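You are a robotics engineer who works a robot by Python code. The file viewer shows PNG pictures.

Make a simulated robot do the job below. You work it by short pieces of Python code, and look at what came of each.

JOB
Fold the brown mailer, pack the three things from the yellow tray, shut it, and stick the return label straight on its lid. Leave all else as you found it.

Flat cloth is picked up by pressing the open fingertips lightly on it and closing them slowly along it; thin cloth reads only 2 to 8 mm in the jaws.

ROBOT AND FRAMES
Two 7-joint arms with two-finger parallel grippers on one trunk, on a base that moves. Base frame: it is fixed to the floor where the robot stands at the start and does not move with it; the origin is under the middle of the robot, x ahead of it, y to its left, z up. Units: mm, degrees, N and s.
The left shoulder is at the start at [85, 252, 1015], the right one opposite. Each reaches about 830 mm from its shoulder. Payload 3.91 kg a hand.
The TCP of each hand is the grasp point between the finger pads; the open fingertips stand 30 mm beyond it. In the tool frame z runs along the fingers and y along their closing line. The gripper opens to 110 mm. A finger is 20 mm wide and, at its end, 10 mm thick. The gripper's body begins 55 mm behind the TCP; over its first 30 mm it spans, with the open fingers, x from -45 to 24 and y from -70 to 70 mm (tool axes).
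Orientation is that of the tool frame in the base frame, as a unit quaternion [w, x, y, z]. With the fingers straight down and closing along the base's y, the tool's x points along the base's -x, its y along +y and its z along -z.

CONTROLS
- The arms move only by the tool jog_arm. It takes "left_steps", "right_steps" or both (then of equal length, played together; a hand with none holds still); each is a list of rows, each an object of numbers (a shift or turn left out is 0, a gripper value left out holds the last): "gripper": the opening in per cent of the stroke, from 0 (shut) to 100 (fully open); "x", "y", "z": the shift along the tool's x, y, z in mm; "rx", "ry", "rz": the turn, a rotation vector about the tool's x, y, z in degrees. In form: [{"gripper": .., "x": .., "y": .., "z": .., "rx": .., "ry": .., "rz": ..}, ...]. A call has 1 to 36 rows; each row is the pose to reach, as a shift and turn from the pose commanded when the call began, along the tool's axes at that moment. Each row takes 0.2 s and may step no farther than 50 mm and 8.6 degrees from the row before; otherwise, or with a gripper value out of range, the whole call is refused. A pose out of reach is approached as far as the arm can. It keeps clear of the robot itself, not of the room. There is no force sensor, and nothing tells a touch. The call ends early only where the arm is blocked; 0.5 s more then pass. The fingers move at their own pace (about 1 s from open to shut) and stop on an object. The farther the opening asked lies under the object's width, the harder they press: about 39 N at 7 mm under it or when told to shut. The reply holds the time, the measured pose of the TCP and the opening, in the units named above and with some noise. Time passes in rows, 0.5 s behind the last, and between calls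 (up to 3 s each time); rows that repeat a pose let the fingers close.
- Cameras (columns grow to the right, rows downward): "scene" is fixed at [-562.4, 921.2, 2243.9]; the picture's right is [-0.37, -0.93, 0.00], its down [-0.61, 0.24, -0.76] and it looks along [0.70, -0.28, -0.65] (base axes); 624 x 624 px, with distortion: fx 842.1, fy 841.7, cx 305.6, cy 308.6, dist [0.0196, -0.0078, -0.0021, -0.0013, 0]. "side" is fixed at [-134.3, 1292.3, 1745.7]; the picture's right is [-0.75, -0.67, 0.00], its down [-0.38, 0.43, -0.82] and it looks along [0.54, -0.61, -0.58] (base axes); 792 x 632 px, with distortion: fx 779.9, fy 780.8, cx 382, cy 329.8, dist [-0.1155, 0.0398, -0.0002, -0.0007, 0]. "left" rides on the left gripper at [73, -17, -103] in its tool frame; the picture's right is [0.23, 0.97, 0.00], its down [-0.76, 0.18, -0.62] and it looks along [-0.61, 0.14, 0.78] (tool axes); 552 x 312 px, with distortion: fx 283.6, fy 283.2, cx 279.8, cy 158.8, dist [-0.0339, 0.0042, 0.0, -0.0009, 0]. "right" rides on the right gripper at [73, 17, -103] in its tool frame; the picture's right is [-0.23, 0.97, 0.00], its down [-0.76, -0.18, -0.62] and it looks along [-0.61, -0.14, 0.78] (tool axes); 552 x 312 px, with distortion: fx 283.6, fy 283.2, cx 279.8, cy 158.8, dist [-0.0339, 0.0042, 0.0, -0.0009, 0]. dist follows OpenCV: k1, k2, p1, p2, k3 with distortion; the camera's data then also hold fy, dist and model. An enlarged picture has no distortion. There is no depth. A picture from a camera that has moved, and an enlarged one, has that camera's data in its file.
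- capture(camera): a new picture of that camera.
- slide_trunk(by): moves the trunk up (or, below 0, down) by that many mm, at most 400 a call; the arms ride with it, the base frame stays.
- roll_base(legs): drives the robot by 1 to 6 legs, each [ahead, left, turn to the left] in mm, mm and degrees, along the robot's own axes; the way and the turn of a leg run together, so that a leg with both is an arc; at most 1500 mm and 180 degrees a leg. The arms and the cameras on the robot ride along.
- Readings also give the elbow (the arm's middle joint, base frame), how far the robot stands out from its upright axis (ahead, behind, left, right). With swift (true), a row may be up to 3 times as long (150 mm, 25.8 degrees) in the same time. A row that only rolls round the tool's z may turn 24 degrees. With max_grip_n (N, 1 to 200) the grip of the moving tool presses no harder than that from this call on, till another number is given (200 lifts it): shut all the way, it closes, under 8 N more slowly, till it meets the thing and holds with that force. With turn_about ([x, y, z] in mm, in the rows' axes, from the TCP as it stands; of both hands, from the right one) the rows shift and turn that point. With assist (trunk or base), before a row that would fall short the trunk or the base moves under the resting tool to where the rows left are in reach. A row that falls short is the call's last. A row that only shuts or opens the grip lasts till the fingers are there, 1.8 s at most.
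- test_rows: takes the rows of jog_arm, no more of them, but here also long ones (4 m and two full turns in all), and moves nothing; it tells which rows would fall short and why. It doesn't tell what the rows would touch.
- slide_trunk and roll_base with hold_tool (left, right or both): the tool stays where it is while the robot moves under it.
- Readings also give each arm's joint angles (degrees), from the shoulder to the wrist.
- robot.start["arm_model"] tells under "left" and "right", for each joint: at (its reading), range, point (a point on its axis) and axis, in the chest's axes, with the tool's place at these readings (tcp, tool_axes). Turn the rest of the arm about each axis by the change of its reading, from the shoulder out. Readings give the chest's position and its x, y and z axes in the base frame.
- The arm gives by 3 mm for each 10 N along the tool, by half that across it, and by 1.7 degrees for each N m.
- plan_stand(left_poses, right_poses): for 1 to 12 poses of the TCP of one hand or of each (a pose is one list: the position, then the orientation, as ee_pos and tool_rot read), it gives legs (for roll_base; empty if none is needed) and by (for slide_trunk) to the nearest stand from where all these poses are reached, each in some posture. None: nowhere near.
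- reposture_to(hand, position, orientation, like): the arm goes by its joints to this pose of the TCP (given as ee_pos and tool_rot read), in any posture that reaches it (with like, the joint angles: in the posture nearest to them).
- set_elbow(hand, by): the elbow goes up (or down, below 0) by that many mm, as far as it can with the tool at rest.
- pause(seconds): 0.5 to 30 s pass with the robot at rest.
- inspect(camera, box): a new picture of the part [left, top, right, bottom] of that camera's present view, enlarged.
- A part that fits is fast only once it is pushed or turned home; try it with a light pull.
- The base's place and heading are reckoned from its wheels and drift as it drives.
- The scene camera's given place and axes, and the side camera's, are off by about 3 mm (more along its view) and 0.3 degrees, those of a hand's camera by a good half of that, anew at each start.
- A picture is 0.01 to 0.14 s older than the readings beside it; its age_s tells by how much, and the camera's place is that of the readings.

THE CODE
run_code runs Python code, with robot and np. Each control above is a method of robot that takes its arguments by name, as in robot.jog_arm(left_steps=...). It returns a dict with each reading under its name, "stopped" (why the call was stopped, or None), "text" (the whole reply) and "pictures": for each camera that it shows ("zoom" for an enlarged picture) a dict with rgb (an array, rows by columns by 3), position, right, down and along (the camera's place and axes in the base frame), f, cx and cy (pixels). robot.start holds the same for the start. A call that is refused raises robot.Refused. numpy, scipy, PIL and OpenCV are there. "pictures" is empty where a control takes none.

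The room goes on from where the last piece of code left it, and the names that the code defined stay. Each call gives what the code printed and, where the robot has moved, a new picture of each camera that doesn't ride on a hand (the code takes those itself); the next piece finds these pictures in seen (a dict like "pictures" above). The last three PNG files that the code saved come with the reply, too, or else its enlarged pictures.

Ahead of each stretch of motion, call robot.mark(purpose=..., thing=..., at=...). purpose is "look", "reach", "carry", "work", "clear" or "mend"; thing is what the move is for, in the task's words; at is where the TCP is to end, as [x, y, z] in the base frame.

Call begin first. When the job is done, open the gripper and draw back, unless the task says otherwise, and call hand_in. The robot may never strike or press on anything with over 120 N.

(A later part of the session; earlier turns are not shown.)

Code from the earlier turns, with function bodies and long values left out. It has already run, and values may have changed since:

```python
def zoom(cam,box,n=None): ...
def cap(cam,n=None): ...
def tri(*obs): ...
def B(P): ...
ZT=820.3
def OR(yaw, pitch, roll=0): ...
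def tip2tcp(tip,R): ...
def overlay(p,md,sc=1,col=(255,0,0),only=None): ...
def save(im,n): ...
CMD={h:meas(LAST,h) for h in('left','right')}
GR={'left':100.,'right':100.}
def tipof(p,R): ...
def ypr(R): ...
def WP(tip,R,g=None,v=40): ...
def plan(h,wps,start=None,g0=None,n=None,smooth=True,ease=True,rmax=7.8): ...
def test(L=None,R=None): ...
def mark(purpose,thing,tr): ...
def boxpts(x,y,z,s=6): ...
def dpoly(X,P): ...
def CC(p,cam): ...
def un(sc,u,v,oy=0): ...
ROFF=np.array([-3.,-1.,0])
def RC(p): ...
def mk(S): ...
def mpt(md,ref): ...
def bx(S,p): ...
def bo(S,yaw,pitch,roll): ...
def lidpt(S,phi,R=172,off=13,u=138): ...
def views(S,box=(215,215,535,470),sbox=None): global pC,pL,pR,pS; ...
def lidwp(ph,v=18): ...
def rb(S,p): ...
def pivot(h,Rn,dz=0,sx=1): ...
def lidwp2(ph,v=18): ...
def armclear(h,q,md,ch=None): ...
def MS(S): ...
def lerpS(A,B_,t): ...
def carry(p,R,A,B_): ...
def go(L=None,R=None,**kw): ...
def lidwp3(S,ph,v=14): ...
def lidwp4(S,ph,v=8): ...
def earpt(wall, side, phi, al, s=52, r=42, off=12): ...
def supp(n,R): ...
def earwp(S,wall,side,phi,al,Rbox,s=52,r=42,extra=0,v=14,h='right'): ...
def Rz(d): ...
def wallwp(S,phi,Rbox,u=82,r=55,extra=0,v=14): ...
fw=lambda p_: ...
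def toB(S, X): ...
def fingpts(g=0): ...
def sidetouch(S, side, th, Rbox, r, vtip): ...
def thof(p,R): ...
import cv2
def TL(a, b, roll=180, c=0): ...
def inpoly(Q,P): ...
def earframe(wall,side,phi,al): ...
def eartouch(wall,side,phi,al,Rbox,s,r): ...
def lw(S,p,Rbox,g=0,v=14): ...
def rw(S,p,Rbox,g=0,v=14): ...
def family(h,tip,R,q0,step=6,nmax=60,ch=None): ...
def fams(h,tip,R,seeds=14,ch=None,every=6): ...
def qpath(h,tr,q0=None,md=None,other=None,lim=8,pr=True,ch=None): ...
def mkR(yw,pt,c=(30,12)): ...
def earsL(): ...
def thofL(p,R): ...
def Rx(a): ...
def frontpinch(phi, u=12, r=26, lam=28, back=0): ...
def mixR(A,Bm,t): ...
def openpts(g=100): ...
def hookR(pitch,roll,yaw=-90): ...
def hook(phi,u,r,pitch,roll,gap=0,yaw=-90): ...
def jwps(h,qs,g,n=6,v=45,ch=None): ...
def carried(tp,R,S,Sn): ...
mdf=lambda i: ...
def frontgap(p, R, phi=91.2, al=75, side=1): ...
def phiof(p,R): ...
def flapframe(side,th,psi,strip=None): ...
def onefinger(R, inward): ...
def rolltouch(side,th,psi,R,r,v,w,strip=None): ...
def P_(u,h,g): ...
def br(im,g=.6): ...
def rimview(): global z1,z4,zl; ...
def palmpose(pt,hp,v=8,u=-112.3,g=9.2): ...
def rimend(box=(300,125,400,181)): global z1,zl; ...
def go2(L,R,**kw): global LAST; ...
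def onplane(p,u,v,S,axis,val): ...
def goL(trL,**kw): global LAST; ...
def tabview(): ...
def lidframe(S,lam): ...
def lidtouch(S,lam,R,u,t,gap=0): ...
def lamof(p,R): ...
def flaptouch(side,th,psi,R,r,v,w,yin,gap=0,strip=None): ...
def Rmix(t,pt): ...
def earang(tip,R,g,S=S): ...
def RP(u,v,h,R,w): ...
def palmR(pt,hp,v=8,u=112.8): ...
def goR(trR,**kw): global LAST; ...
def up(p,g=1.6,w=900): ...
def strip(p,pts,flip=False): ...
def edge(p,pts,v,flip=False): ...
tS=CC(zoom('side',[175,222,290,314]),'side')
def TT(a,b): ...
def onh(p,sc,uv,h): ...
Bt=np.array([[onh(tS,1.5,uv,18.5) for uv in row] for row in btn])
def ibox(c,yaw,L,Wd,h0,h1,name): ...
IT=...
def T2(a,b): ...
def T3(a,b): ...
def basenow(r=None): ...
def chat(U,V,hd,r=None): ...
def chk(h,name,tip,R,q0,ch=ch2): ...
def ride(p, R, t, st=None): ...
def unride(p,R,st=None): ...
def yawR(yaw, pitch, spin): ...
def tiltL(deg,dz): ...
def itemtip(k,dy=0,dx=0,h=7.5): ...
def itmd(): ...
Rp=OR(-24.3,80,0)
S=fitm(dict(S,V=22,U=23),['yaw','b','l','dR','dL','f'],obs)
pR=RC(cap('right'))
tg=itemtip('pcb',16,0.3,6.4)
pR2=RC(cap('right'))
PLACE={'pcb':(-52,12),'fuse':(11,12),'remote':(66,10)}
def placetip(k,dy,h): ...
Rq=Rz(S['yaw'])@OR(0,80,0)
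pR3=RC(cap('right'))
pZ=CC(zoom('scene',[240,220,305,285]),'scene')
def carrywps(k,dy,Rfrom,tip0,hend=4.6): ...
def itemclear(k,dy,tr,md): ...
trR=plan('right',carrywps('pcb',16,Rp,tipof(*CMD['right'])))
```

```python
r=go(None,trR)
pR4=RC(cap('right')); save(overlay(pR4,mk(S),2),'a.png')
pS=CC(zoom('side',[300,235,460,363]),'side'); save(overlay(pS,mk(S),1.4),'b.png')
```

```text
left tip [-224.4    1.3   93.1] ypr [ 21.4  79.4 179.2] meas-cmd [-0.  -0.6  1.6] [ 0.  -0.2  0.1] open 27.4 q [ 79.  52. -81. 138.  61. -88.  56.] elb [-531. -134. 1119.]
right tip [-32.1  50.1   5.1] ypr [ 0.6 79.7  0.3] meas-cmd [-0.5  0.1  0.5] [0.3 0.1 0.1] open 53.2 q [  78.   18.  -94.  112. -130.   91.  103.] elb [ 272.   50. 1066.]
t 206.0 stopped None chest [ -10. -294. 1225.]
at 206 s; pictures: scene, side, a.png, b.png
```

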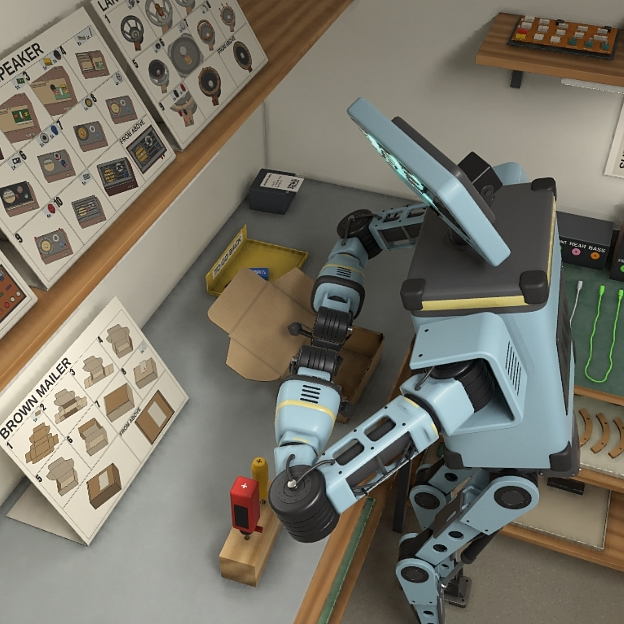

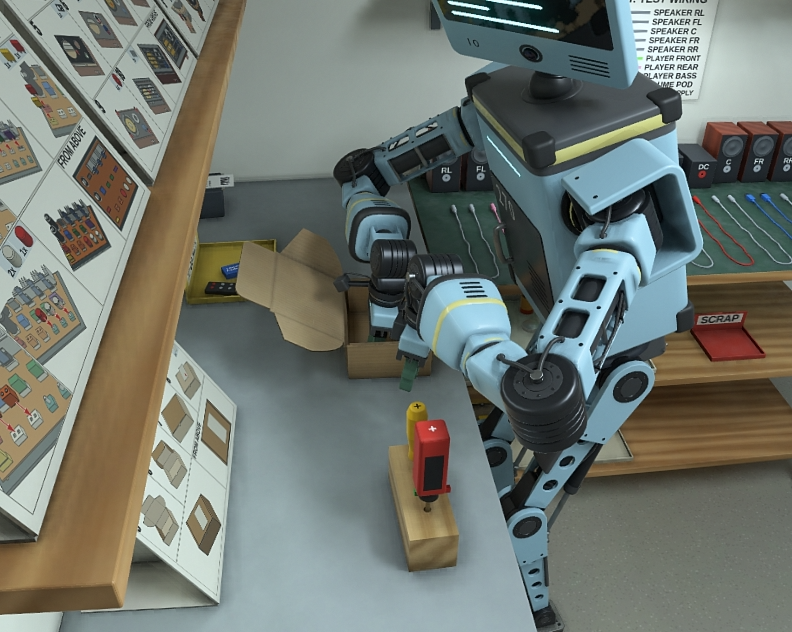

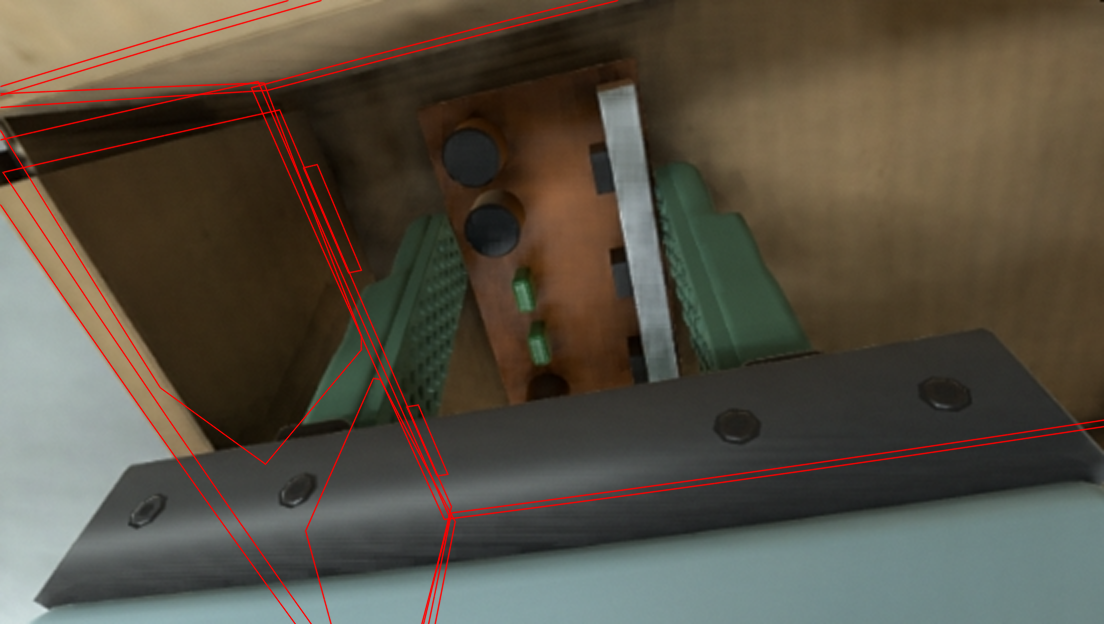

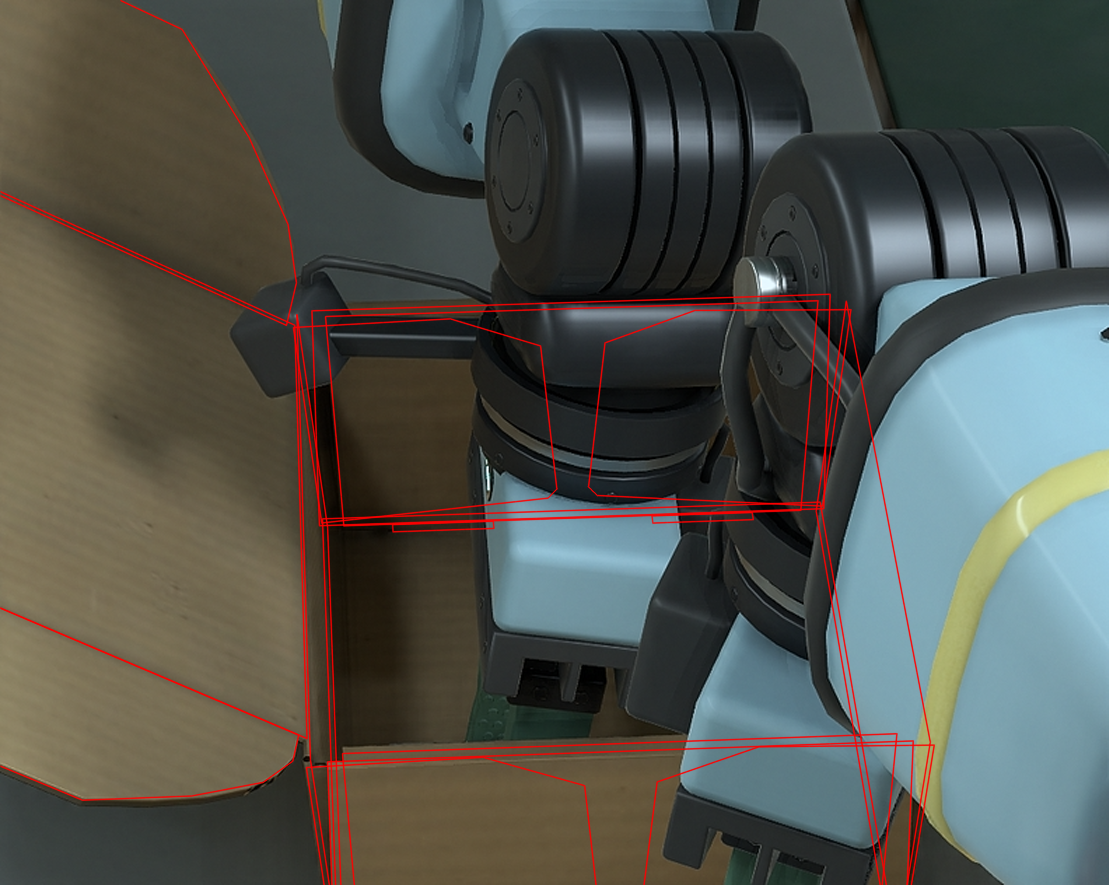

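```python
z=zoom('right',[100,40,240,160]); save(up(z,.5),'a.png')
print('fuse top',[onh(pR3,2,uv,19.3) for uv in[(183,101),(306,68),(375,249),(265,270)]])
print('fuse top',[onh(pR,2,uv,19.3) for uv in[(218,80),(331,48),(394,212),(293,238)]])
for a,b in[((183,101),(536,545)),((306,68),(479,468)),((375,249),(697,413)),((265,270),(755,486))]:
    X,e=tri((pR3,*un(2,*a)),(tS,*un(1.5,*b))); print((B(X)-[0,0,ZT]).round(1),e)
print('buttons',[onh(pR,2,uv,18.7) for uv in[(88,38),(89,104),(90,163),(90,218),(33,16),(36,85),(39,146),(43,202)]])
print(Bt.round(1))
```

```text
fuse top [array([282.7, 362.6,  19.3]), array([316.2, 377.7,  19.3]), array([336.7, 330.7,  19.3]), array([303.1, 316.1,  19.3])]
fuse top [array([283. , 363.3,  19.3]), array([316.7, 378.8,  19.3]), array([338.1, 333.2,  19.3]), array([304.7, 316.7,  19.3])]
[281.9 362.3  18.1] [0.0, 0.0]
[315.9 377.7  18.6] [0.1, 0.1]
[336.5 330.6  18.8] [0.2, 0.2]
[302.8 315.6  18.7] [0.1, 0.1]
buttons [array([244.3, 367.5,  18.7]), array([241.1, 347.9,  18.7]), array([237.9, 328.6,  18.7]), array([234.2, 308.6,  18.7]), array([228.6, 370.5,  18.7]), array([225.1, 350.5,  18.7]), array([221.7, 330.9,  18.7]), array([218.5, 311.1,  18.7])]
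[[[245.9 386.8  18.5]
  [242.7 367.1  18.5]
  [239.1 347.2  18.5]
  [235.9 327.5  18.5]
  [232.7 307.9  18.5]]

 [[230.1 389.4  18.5]
  [226.5 369.7  18.5]
  [223.3 350.   18.5]
  [219.8 330.3  18.5]
  [216.6 310.5  18.5]]]
at 206 s; pictures: a.png
```

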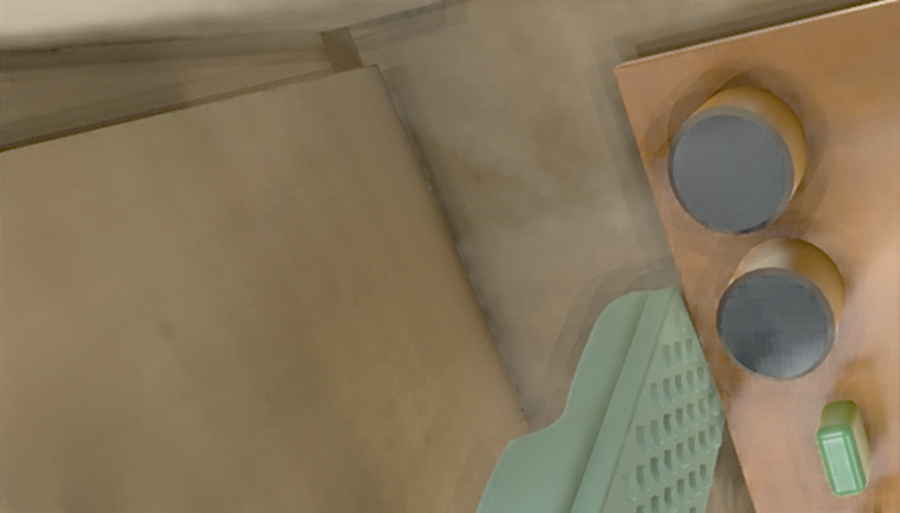

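```python
IT['fuse'].update(c=(309.5,346.7),yaw=24,Wd=37,L=51.5,h1=18.7); IT['remote'].update(c=(232.4,349))
def fetchwps(k,dy,g,g0,hg=8.5):
    Rk=OR(-IT[k]['yaw'],80,0); tg=itemtip(k,dy,0,hg); t0=tipof(*CMD['right']); via=np.array([250,120,100.])
    return [WP(t0+[0,0,28],Rq,g0,20),WP(t0+[4,0,72],Rq,g0,30),WP((t0[0]+min(45,(165-t0[0])*.4),t0[1],100),Rq,g,34),WP((170,t0[1]+4,103),Rq,g,44),WP(via,mixR(Rq,Rk,.3),g,46),WP(tg+[max(-5,262-tg[0]),-70,70],mixR(Rq,Rk,.85),g,46),WP(tg+[0,-6,34],Rk,g,30),WP(tg+[0,-1,11],Rk,g,18),WP(tg,Rk,g,9)],Rk,tg
wps,Rk,tg=fetchwps('fuse',0,45,55)
p0,R0=CMD['right']
trO=[(p0,R0,55)]
trR=plan('right',wps,g0=55)
q=qpath('right',trR,md=mk(S),other=(*CMD['left'],GR['left']),lim=12)
r=test(None,trO+trR)
```

```text
0 [-32.  50.  13.] [  79.   18.  -93.  112. -128.   92.  103.]  [ 273.   53. 1066.] {'fing-bench': 11, 'fing-base': 8, 'fing-ebL': 11, 'fing-iL': 11} {}
1 [-32.  50.  33.] [  80.   18.  -91.  114. -126.   94.  104.]  [ 273.   57. 1074.] {'fing-ebL': 11, 'fing-iL': 11} {}
2 [-30.  50.  62.] [  83.   18.  -89.  116. -123.   97.  105.]  [ 274.   63. 1087.] {} {}
3 [-21.  50.  85.] [  85.   19.  -87.  119. -120.   99.  105.]  [ 281.   67. 1099.] {} {}
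4 [ 12.  50. 100.] [  85.   25.  -85.  125. -118.  100.  105.]  [ 314.   64. 1108.] {} {}
5 [ 48.  50. 101.] [  85.   32.  -85.  130. -118.   99.  103.]  [ 352.   53. 1113.] {} {}
6 [ 91.  51. 102.] [  85.   41.  -84.  134. -118.   97.   99.]  [ 398.   34. 1121.] {} {}
7 [135.  52. 103.] [  84.   50.  -84.  138. -118.   94.   94.]  [ 443.    7. 1132.] {} {}
8 [175.  55. 103.] [  84.   59.  -83.  140. -117.   90.   88.]  [ 480.  -25. 1146.] {} {}
9 [212.  75. 102.] [  84.   66.  -83.  137. -116.   85.   76.]  [ 508.  -54. 1161.] {} {}
10 [243. 110. 101.] [  85.   70.  -82.  130. -113.   81.   63.]  [ 519.  -70. 1170.] {} {}
11 [263. 146.  98.] [  86.   70.  -82.  122. -110.   78.   52.]  [ 519.  -69. 1172.] {} {}
12 [280. 189.  94.] [  87.   67.  -82.  112. -107.   76.   41.]  [ 512.  -58. 1170.] {} {}
13 [293. 233.  87.] [  87.   63.  -81.  101. -105.   75.   30.]  [ 498.  -40. 1166.] {} {}
14 [301. 271.  80.] [  88.   59.  -81.   90. -103.   73.   20.]  [ 481.  -21. 1160.] {} {}
15 [304. 302.  69.] [  88.   54.  -81.   81. -102.   72.   13.]  [ 461.   -3. 1154.] {} {}
16 [306. 329.  55.] [  88.   49.  -81.   71. -101.   71.    6.]  [ 439.   14. 1146.] {} {}
17 [306. 341.  39.] [  87.   46.  -81.   65. -100.   69.    2.]  [ 426.   22. 1139.] {} {}
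18 [306. 344.  22.] [  86.   45.  -81.   62. -100.   67.    0.]  [ 418.   25. 1131.] {'fing-tray': -2} {}
19 [306. 346.  12.] [  85.   44.  -82.   60. -100.   66.   -1.]  [ 413.   26. 1126.] {'fing-bench': 10, 'fing-tray': -11} {}
20 [306. 346.   8.] [  85.   44.  -82.   59. -100.   66.   -1.]  [ 412.   27. 1125.] {'fing-bench': 7, 'fing-tray': -11} {}
every row is in reach
at 206 s; pictures: scene, side
```

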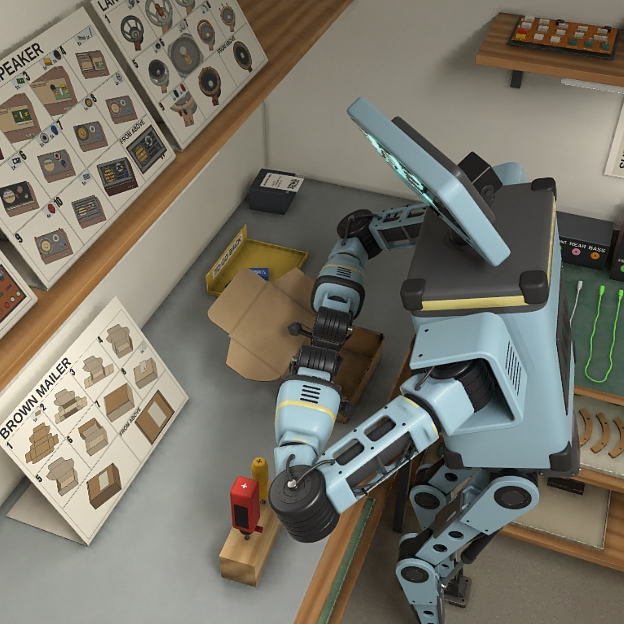

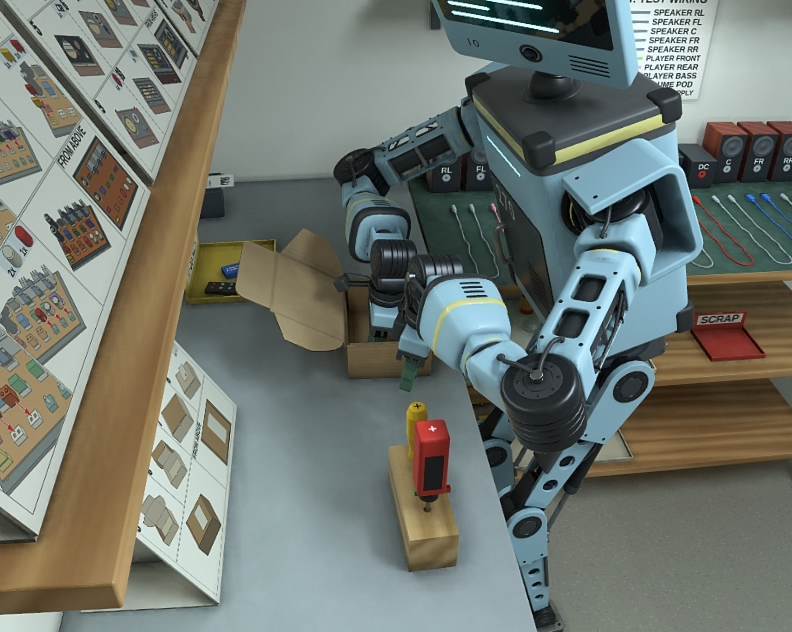

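```python
mark('clear','circuit board',trR[:4])
r=go(None,trO+trR[:4])
mark('reach','fuse box in the yellow tray',trR)
r=go(None,trR[4:]+[(trR[-1][0],Rk,0)])
pR=RC(cap('right')); save(overlay(pR,itmd(),2),'a.png')
pC=CC(zoom('scene',[215,215,395,395]),'scene'); save(overlay(pC,mk(S),1.6),'b.png')
```

```text
left tip [-224.5    1.2   92.8] ypr [ 21.9  79.6 178.7] meas-cmd [-0.2 -0.6  1.3] [-0.1 -0.2  0.1] open 27.4 q [ 80.  52. -81. 138.  61. -88.  56.] elb [-532. -136. 1120.]
right tip [-21.3  47.8  86. ] ypr [ 0.  79.6  0.9] meas-cmd [-0.2 -2.3  0.5] [0.4 0.2 0.1] open 57.1 q [  85.   19.  -87.  120. -120.   99.  106.] elb [ 281.   68. 1098.]
t 207.8 stopped None chest [ -10. -293. 1224.]
left tip [-224.4    1.2   92.8] ypr [ 21.9  79.6 178.7] meas-cmd [-0.  -0.6  1.3] [-0.1 -0.2  0.1] open 27.4 q [ 79.  52. -81. 138.  61. -88.  56.] elb [-533. -137. 1122.]
right tip [307.3 345.4   8.7] ypr [-23.1  80.2  -1. ] meas-cmd [ 0.7 -0.2  0.3] [-0.1 -0.2  0. ] open 37.1 q [  84.   44.  -82.   60. -100.   66.   -1.] elb [ 412.   23. 1126.]
t 212.4 stopped None chest [ -10. -293. 1226.]
at 212 s; pictures: scene, side, a.png, b.png
```

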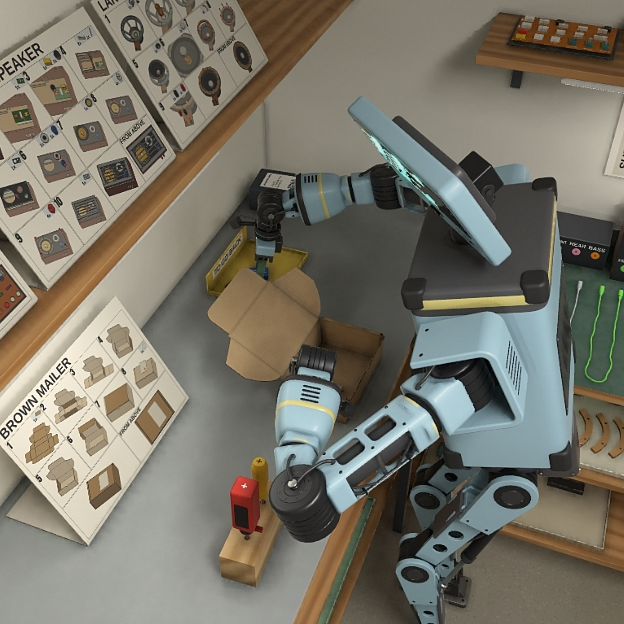

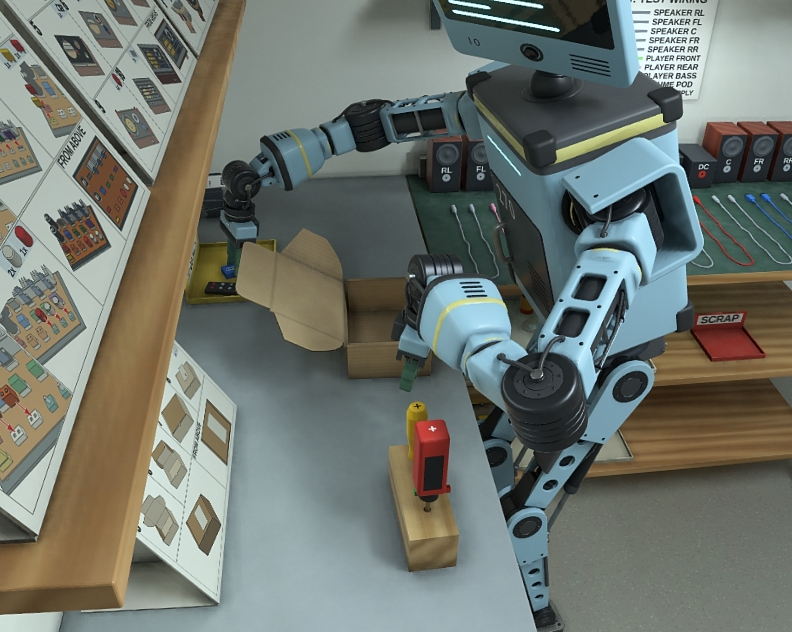

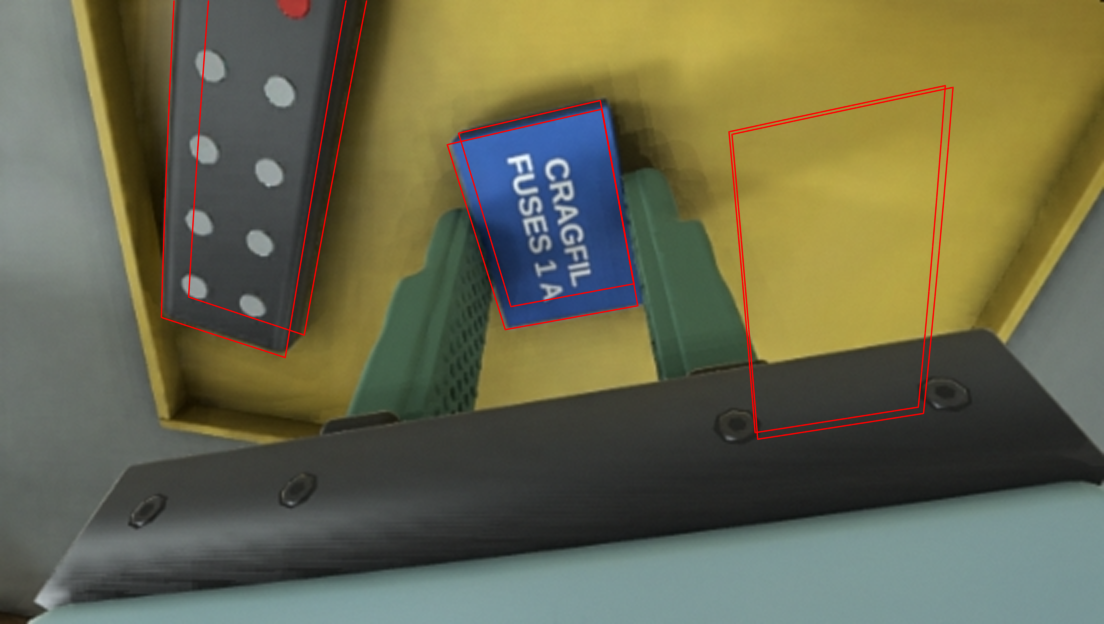

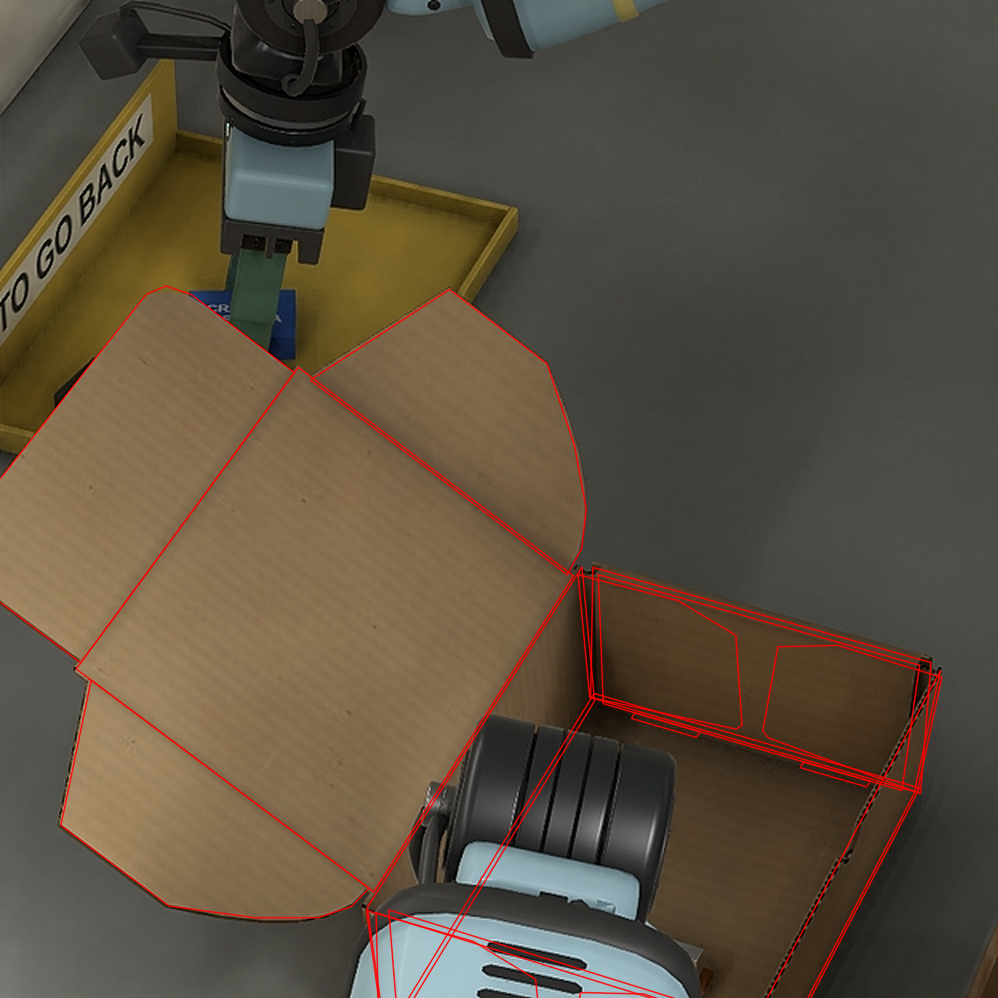

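```python
print('rim outer',onh(pR,2,(72,0),15),onh(pR,2,(161,420),15),'inner',onh(pR,2,(88,0),15),onh(pR,2,(172,405),15))
print('buttons',np.mean([onh(pR,2,uv,18.7) for uv in[(279,91),(268,172),(259,243),(251,304),(210,66),(203,150),(198,222),(194,287)]],0), Bt[:,1:].mean((0,1)))
t0=tipof(*CMD['right'])
wps=[WP(t0+[0,-2,22],Rk,0,12)]+carrywps('fuse',0,Rk,t0+[0,-2,22],6.3)
trR=plan('right',wps)
q=qpath('right',trR,md=mk(S),other=(*CMD['left'],GR['left']),lim=12); itemclear('fuse',0,trR,mk(S))
r=test(None,trR)
if 'every row' in r['text']:
    mark('carry','fuse box',trR)
    r=go(None,trR)
    pR=RC(cap('right')); save(overlay(pR,mk(S),2),'a.png')
```

```text
rim outer [194.2 377.3  15. ] [197.2 254.7  15. ] inner [198.  377.9  15. ] [201.9 262.1  15. ]
buttons [229.76 338.74  18.7 ] [229.57 338.77  18.5 ]
0 [306. 346.  15.] [  85.   44.  -81.   60. -100.   67.   -0.]  [ 414.   26. 1128.] {'fing-tray': -9} {}
1 [306. 344.  26.] [  86.   45.  -81.   62. -100.   68.    0.]  [ 419.   25. 1134.] {'fing-tray': 2} {}
2 [306. 337.  36.] [  86.   47.  -81.   66. -101.   69.    4.]  [ 428.   20. 1139.] {} {}
3 [303. 307.  45.] [  86.   52.  -82.   77. -103.   70.   13.]  [ 453.    2. 1145.] {} {}
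4 [299. 267.  54.] [  85.   58.  -82.   90. -105.   70.   23.]  [ 479.  -21. 1152.] {} {}
5 [293. 230.  63.] [  85.   63.  -83.  101. -107.   72.   32.]  [ 497.  -40. 1159.] {} {}
6 [284. 191.  73.] [  84.   67.  -83.  111. -109.   73.   42.]  [ 511.  -57. 1165.] {} {}
7 [272. 151.  83.] [  84.   70.  -83.  120. -111.   76.   52.]  [ 520.  -70. 1170.] {} {}
8 [256. 116.  92.] [  84.   71.  -83.  128. -113.   79.   61.]  [ 523.  -76. 1171.] {} {}
9 [233.  84.  99.] [  84.   70.  -83.  135. -115.   82.   71.]  [ 520.  -70. 1168.] {} {}
10 [203.  54. 105.] [  83.   65.  -83.  141. -117.   87.   82.]  [ 505.  -51. 1159.] {} {}
11 [170.  38. 108.] [  84.   58.  -84.  143. -118.   92.   92.]  [ 478.  -22. 1145.] {} {}
12 [135.  35. 108.] [  84.   50.  -84.  141. -118.   95.   97.]  [ 443.    7. 1132.] {} {}
13 [ 98.  33. 107.] [  84.   42.  -84.  138. -118.   98.  102.]  [ 403.   31. 1122.] {} {}
14 [ 69.  33. 105.] [  84.   36.  -85.  135. -118.  100.  104.]  [ 371.   46. 1114.] {} {}
15 [43. 33. 91.] [  83.   31.  -86.  131. -120.   99.  106.]  [ 345.   52. 1103.] {} {}
16 [33. 33. 73.] [  82.   29.  -88.  129. -123.   98.  106.]  [ 336.   51. 1093.] {} {}
17 [32. 33. 50.] [  80.   29.  -90.  127. -126.   96.  105.]  [ 335.   47. 1083.] {} {}
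18 [31. 33. 31.] [  78.   29.  -92.  125. -129.   94.  104.]  [ 335.   43. 1075.] {} {}
19 [31. 33. 18.] [  77.   29.  -93.  124. -131.   93.  104.]  [ 336.   39. 1069.] {} {}
20 [31. 33.  9.] [  76.   29.  -94.  123. -132.   92.  104.]  [ 336.   37. 1065.] {'fing-bench': 7, 'fing-base': 4} {}
21 [31. 33.  6.] [  76.   29.  -94.  123. -132.   91.  104.]  [ 336.   37. 1064.] {'fing-bench': 5, 'fing-base': 2} {}
every row is in reach
left tip [-224.3    1.    92.9] ypr [ 21.9  79.6 178.7] meas-cmd [ 0.1 -0.8  1.4] [-0.1 -0.2  0.1] open 27.4 q [ 79.  52. -81. 138.  61. -88.  56.] elb [-531. -135. 1118.]
right tip [32.2 32.3  9.1] ypr [ 0.6 79.9  0.1] meas-cmd [ 1.  -0.6  2.8] [0.1 0.  0.4] open 37.1 q [  76.   29.  -94.  123. -132.   92.  104.] elb [ 337.   40. 1066.]
t 217.1 stopped None chest [ -10. -293. 1224.]
at 217 s; pictures: scene, side, a.png
```

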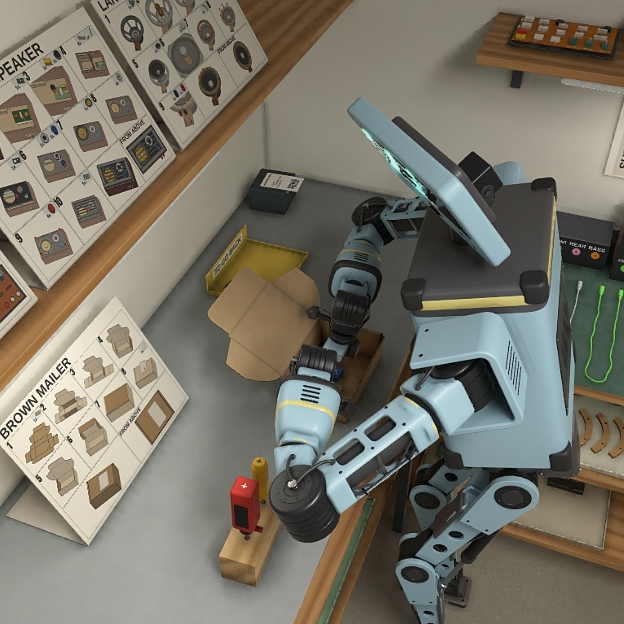

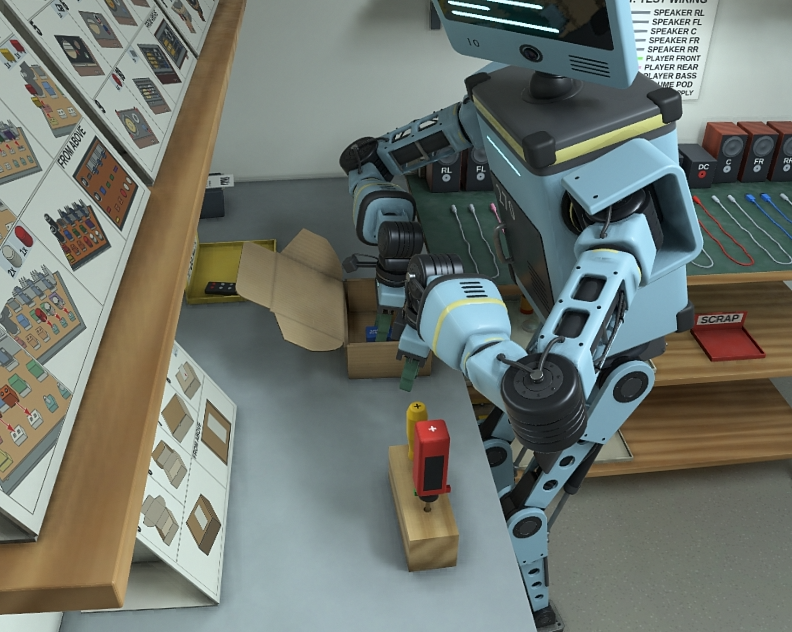

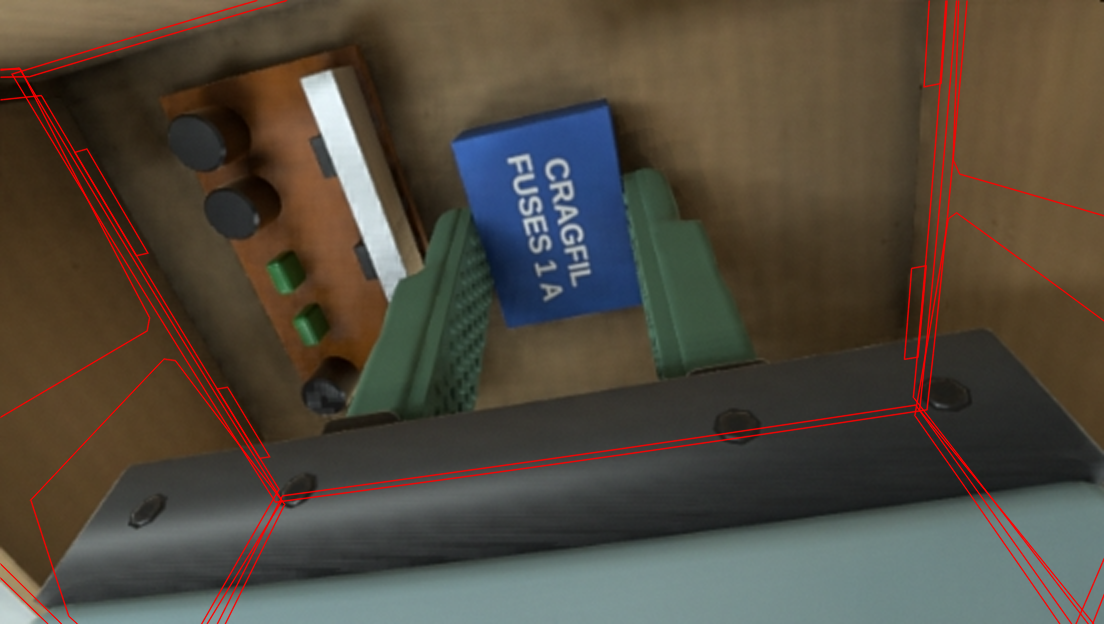

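```python
IT['remote'].update(c=(231.5,348.7))
wps,Rk,tg=fetchwps('remote',18,39,40)
wps[5]=WP(tg+[22,-75,68],mixR(Rq,Rk,.85),39,44)
p0,R0=CMD['right']; trO=[(p0,R0,40)]
trR=plan('right',wps[:-2],g0=40)
q=qpath('right',trR,md=mk(S),other=(*CMD['left'],GR['left']),lim=14)
r=test(None,trO+trR)
if 'every row' in r['text']:
    mark('reach','remote in the yellow tray',[(tip2tcp(tg,Rk),Rk,0)])
    r=go(None,trO+trR)
    md=itmd(); md={k:v for k,v in md.items() if 'remote' in k}
    for sg in(1,-1):
        c=tg-ROFF+[0,0,ZT]; md['xf%d'%sg]=np.array([c+Rk@np.array([x,sg*y,0]) for x,y in((-10,21.5),(10,21.5),(10,31.5),(-10,31.5))])
    pR=RC(cap('right')); save(overlay(pR,md,2),'a.png')
```

```text
0 [31. 33. 14.] [  77.   29.  -93.  124. -131.   93.  104.]  [ 336.   39. 1065.] {'fing-bench': 12, 'fing-base': 9} {}
1 [31. 33. 33.] [  79.   29.  -92.  125. -128.   95.  104.]  [ 335.   43. 1074.] {} {}
2 [33. 33. 61.] [  81.   29.  -89.  128. -125.   97.  105.]  [ 335.   49. 1086.] {} {}
3 [40. 33. 85.] [  83.   30.  -87.  130. -121.   99.  106.]  [ 341.   52. 1098.] {} {}
4 [71. 33. 99.] [  84.   36.  -85.  135. -119.   99.  104.]  [ 374.   44. 1110.] {} {}
5 [108.  33. 102.] [  84.   44.  -85.  139. -119.   97.  101.]  [ 414.   25. 1120.] {} {}
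6 [151.  35. 103.] [  83.   53.  -84.  142. -118.   94.   95.]  [ 459.   -6. 1134.] {} {}
7 [188.  42. 103.] [  83.   62.  -83.  143. -118.   90.   89.]  [ 493.  -37. 1148.] {} {}
8 [225.  72. 102.] [  84.   68.  -82.  138. -116.   85.   80.]  [ 515.  -64. 1163.] {} {}
9 [248. 111. 100.] [  84.   69.  -82.  130. -113.   83.   72.]  [ 519.  -68. 1168.] {} {}
10 [251. 147.  98.] [  85.   66.  -81.  123. -112.   82.   69.]  [ 509.  -53. 1165.] {} {}
11 [252. 190.  94.] [  86.   62.  -81.  113. -111.   81.   65.]  [ 493.  -34. 1160.] {'body-dR': 8} {}
12 [253. 233.  88.] [  87.   57.  -81.  103. -110.   80.   60.]  [ 474.  -14. 1155.] {} {}
13 [253. 272.  81.] [  88.   52.  -80.   92. -110.   79.   56.]  [ 453.    5. 1150.] {} {}
14 [253. 303.  73.] [  88.   48.  -80.   83. -110.   78.   52.]  [ 432.   21. 1146.] {} {}
15 [247. 329.  62.] [  88.   43.  -81.   75. -110.   77.   49.]  [ 409.   35. 1140.] {} {}
16 [237. 350.  49.] [  88.   38.  -81.   66. -110.   75.   46.]  [ 382.   48. 1135.] {} {}
17 [232. 359.  43.] [  88.   35.  -81.   62. -110.   74.   45.]  [ 369.   54. 1131.] {} {}
every row is in reach
left tip [-224.4    1.3   92.9] ypr [ 21.9  79.6 178.7] meas-cmd [-0.1 -0.5  1.4] [-0.1 -0.2  0.1] open 27.4 q [ 80.  52. -81. 138.  61. -88.  56.] elb [-532. -136. 1118.]
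right tip [231.7 358.5  43.5] ypr [10.  80.1 -0.8] meas-cmd [ 0.2 -0.8  1.1] [-0.2 -0.1  0.3] open 43.2 q [  88.   35.  -81.   62. -109.   74.   44.] elb [ 370.   52. 1133.]
t 221.5 stopped None chest [ -10. -292. 1224.]
at 222 s; pictures: scene, side, a.png
```

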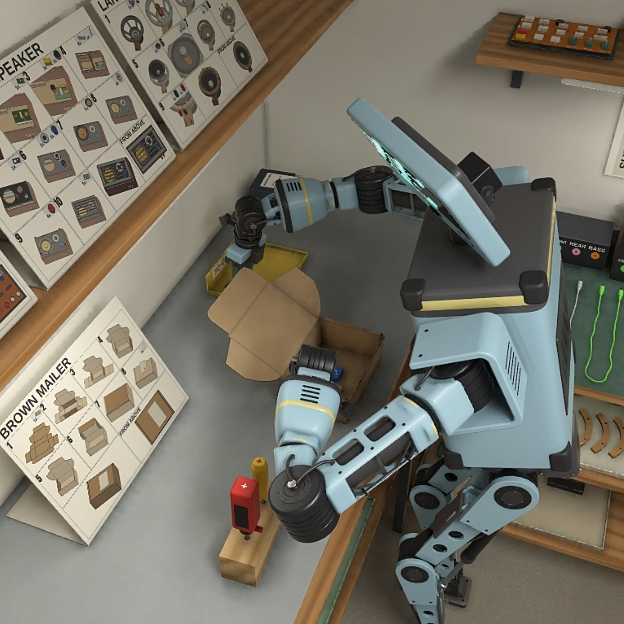

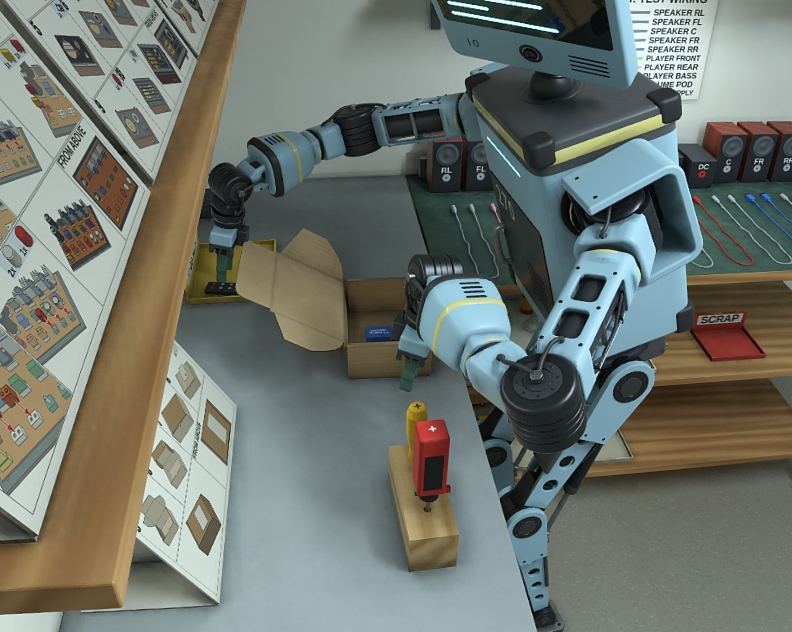

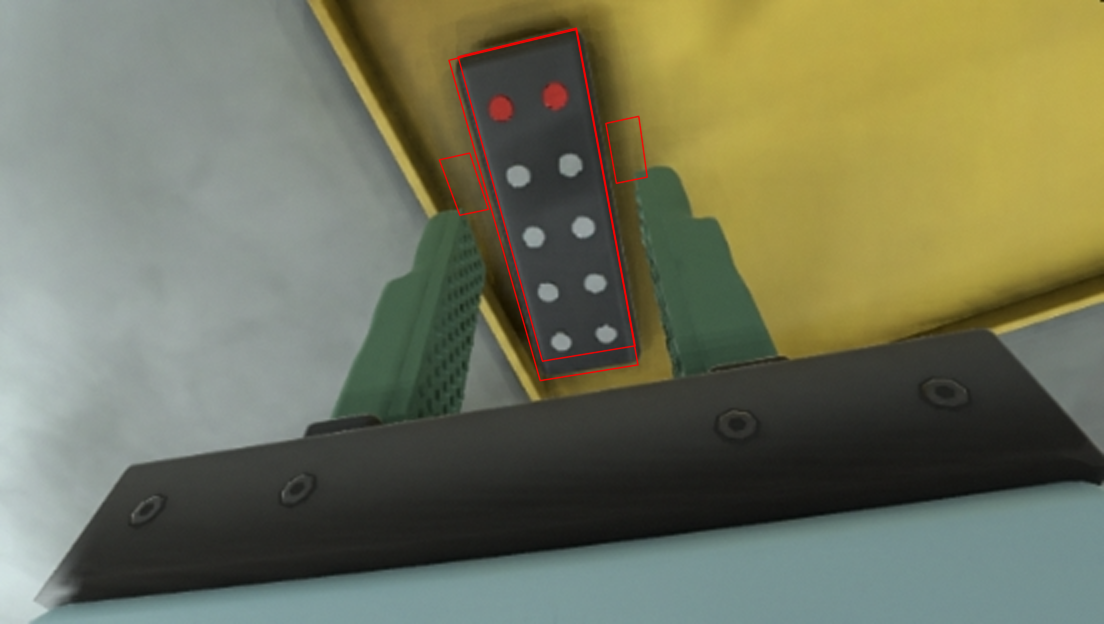

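```python
tg=tg+[.6,0,0]
trR=plan('right',[WP(tg+[0,-1,13],Rk,39,14),WP(tg,Rk,39,9)]); trR+=[(trR[-1][0],Rk,0)]
r=go(None,trR)
pR=RC(cap('right')); save(overlay(pR,md,2),'a.png')
t0=tipof(*CMD['right'])
wps=[WP(t0+[1,-2,22],Rk,0,12),WP((258,280,62),mixR(Rk,Rq,.5),0,36),WP((266,190,80),Rq,0,42)]+carrywps('remote',18,Rk,t0,6.0)[1:]
wps[3]=WP((250,108,94),Rq,0,42)
trR=plan('right',wps)
q=qpath('right',trR,md=mk(S),other=(*CMD['left'],GR['left']),lim=12); itemclear('remote',18,trR,mk(S))
r=test(None,trR)
```

```text
left tip [-224.4    1.4   92.9] ypr [ 21.9  79.6 178.7] meas-cmd [-0.  -0.4  1.4] [-0.1 -0.2  0.1] open 27.4 q [ 80.  52. -81. 138.  61. -88.  56.] elb [-532. -136. 1118.]
right tip [233.1 365.5  10. ] ypr [ 9.2 80.   0.5] meas-cmd [ 1.1 -0.   1.5] [ 0.1  0.1 -0.1] open 37.1 q [  86.   32.  -81.   56. -110.   70.   42.] elb [ 351.   55. 1118.]
t 223.1 stopped None chest [ -10. -292. 1224.]
0 [232. 365.  14.] [  86.   33.  -81.   56. -110.   71.   42.]  [ 355.   56. 1119.] {'fing-tray': -9} {}
1 [233. 364.  26.] [  87.   34.  -81.   58. -110.   72.   43.]  [ 361.   55. 1125.] {'fing-tray': 2} {}
2 [236. 355.  38.] [  88.   37.  -81.   63. -110.   74.   44.]  [ 376.   50. 1130.] {} {}
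3 [248. 320.  51.] [  87.   44.  -81.   77. -110.   75.   48.]  [ 415.   30. 1136.] {} {}
4 [258. 280.  62.] [  87.   51.  -81.   89. -110.   77.   52.]  [ 449.    7. 1143.] {} {}
5 [263. 241.  71.] [  86.   57.  -81.  100. -111.   77.   55.]  [ 475.  -15. 1150.] {} {}
6 [266. 199.  78.] [  85.   63.  -81.  110. -111.   78.   58.]  [ 497.  -38. 1157.] {} {}
7 [263. 157.  86.] [  84.   67.  -82.  120. -112.   79.   62.]  [ 512.  -58. 1163.] {} {}
8 [253. 117.  92.] [  84.   70.  -82.  129. -114.   81.   69.]  [ 520.  -70. 1167.] {} {}
9 [234.  88.  99.] [  84.   69.  -82.  135. -115.   83.   75.]  [ 518.  -67. 1165.] {} {}
10 [199.  63. 105.] [  84.   63.  -82.  139. -116.   88.   84.]  [ 499.  -42. 1155.] {} {}
11 [161.  51. 108.] [  84.   56.  -83.  140. -117.   92.   91.]  [ 468.  -11. 1142.] {} {}
12 [124.  48. 107.] [  85.   48.  -84.  138. -117.   96.   97.]  [ 432.   16. 1129.] {} {}
13 [100.  48.  96.] [  84.   42.  -85.  135. -119.   96.   99.]  [ 407.   29. 1118.] {} {}
14 [89. 48. 74.] [  82.   40.  -87.  133. -123.   95.   99.]  [ 396.   31. 1105.] {} {}
15 [87. 48. 51.] [  80.   40.  -89.  131. -126.   93.   99.]  [ 394.   27. 1094.] {} {}
16 [86. 48. 32.] [  78.   40.  -90.  129. -129.   91.   98.]  [ 394.   23. 1085.] {} {}
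17 [86. 48. 17.] [  77.   39.  -92.  128. -131.   90.   98.]  [ 393.   20. 1079.] {} {}
18 [86. 48.  9.] [  76.   39.  -92.  127. -132.   89.   98.]  [ 393.   19. 1076.] {'fing-bench': 7, 'fing-base': 4, 'body-oR': 9, 'body-iR': 10} {}
19 [86. 48.  6.] [  76.   39.  -92.  127. -132.   88.   98.]  [ 393.   18. 1075.] {'fing-bench': 4, 'fing-base': 1, 'body-oR': 7, 'body-iR': 7} {}
 item 16 {'b': 13}
 item 17 {'b': 12}
 item 18 {'b': 11}
 item 19 {'b': 11}
every row is in reach
at 223 s; pictures: scene, side, a.png
```

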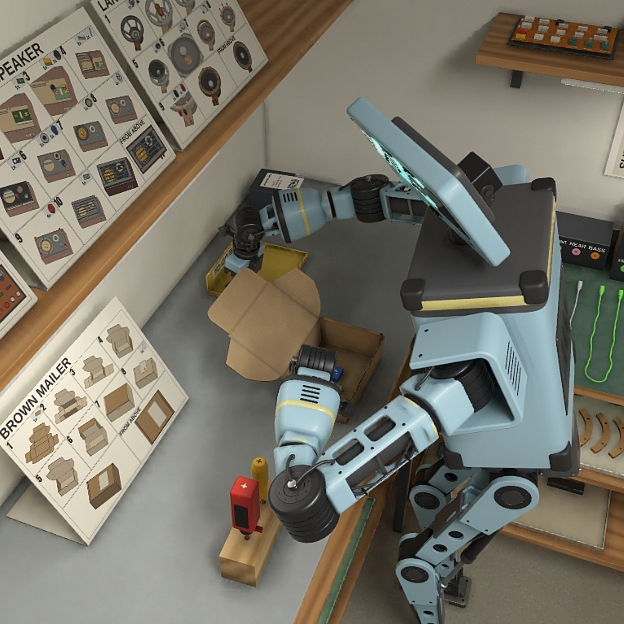

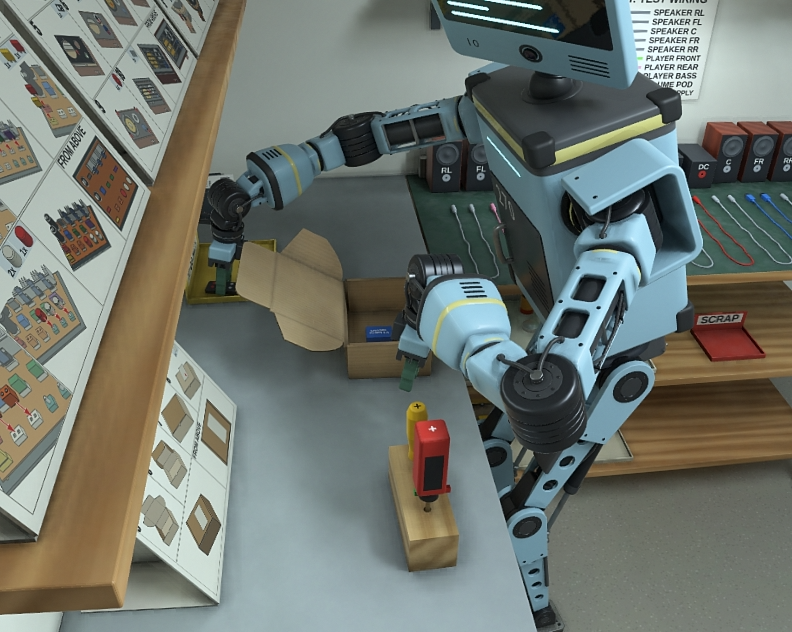

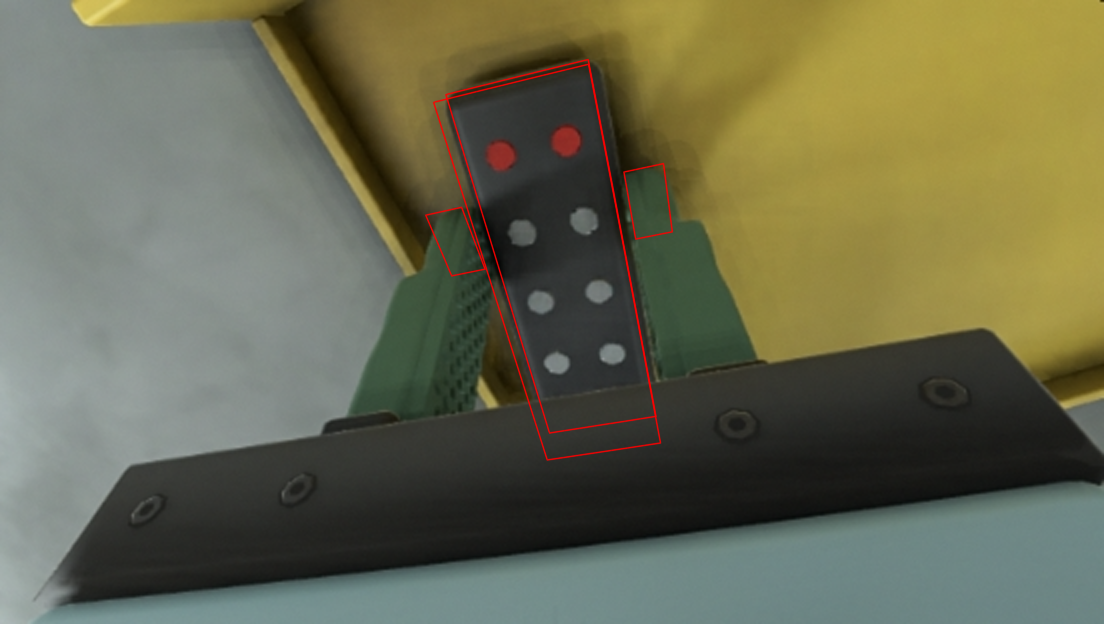

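```python
wps=wps[:3]+carrywps('remote',18,Rk,t0,6.8)[1:]; wps[3]=WP((250,108,94),Rq,0,42)
trR=plan('right',wps)
mark('carry','remote',trR)
r=go(None,trR)
pR=RC(cap('right')); save(overlay(pR,mk(S),2),'a.png')
```

```text
left tip [-224.3    1.1   93.1] ypr [ 21.9  79.6 178.7] meas-cmd [ 0.1 -0.6  1.6] [-0.1 -0.2  0.1] open 27.4 q [ 79.  52. -81. 138.  61. -88.  56.] elb [-530. -133. 1118.]
right tip [86.2 47.5  9. ] ypr [ 0.4 80.   0.4] meas-cmd [-0.2 -0.3  2.2] [-0.   0.1  0.2] open 37.1 q [  76.   39.  -93.  127. -132.   88.   98.] elb [ 392.   21. 1078.]
t 227.3 stopped None chest [ -10. -293. 1225.]
at 227 s; pictures: scene, side, a.png
```

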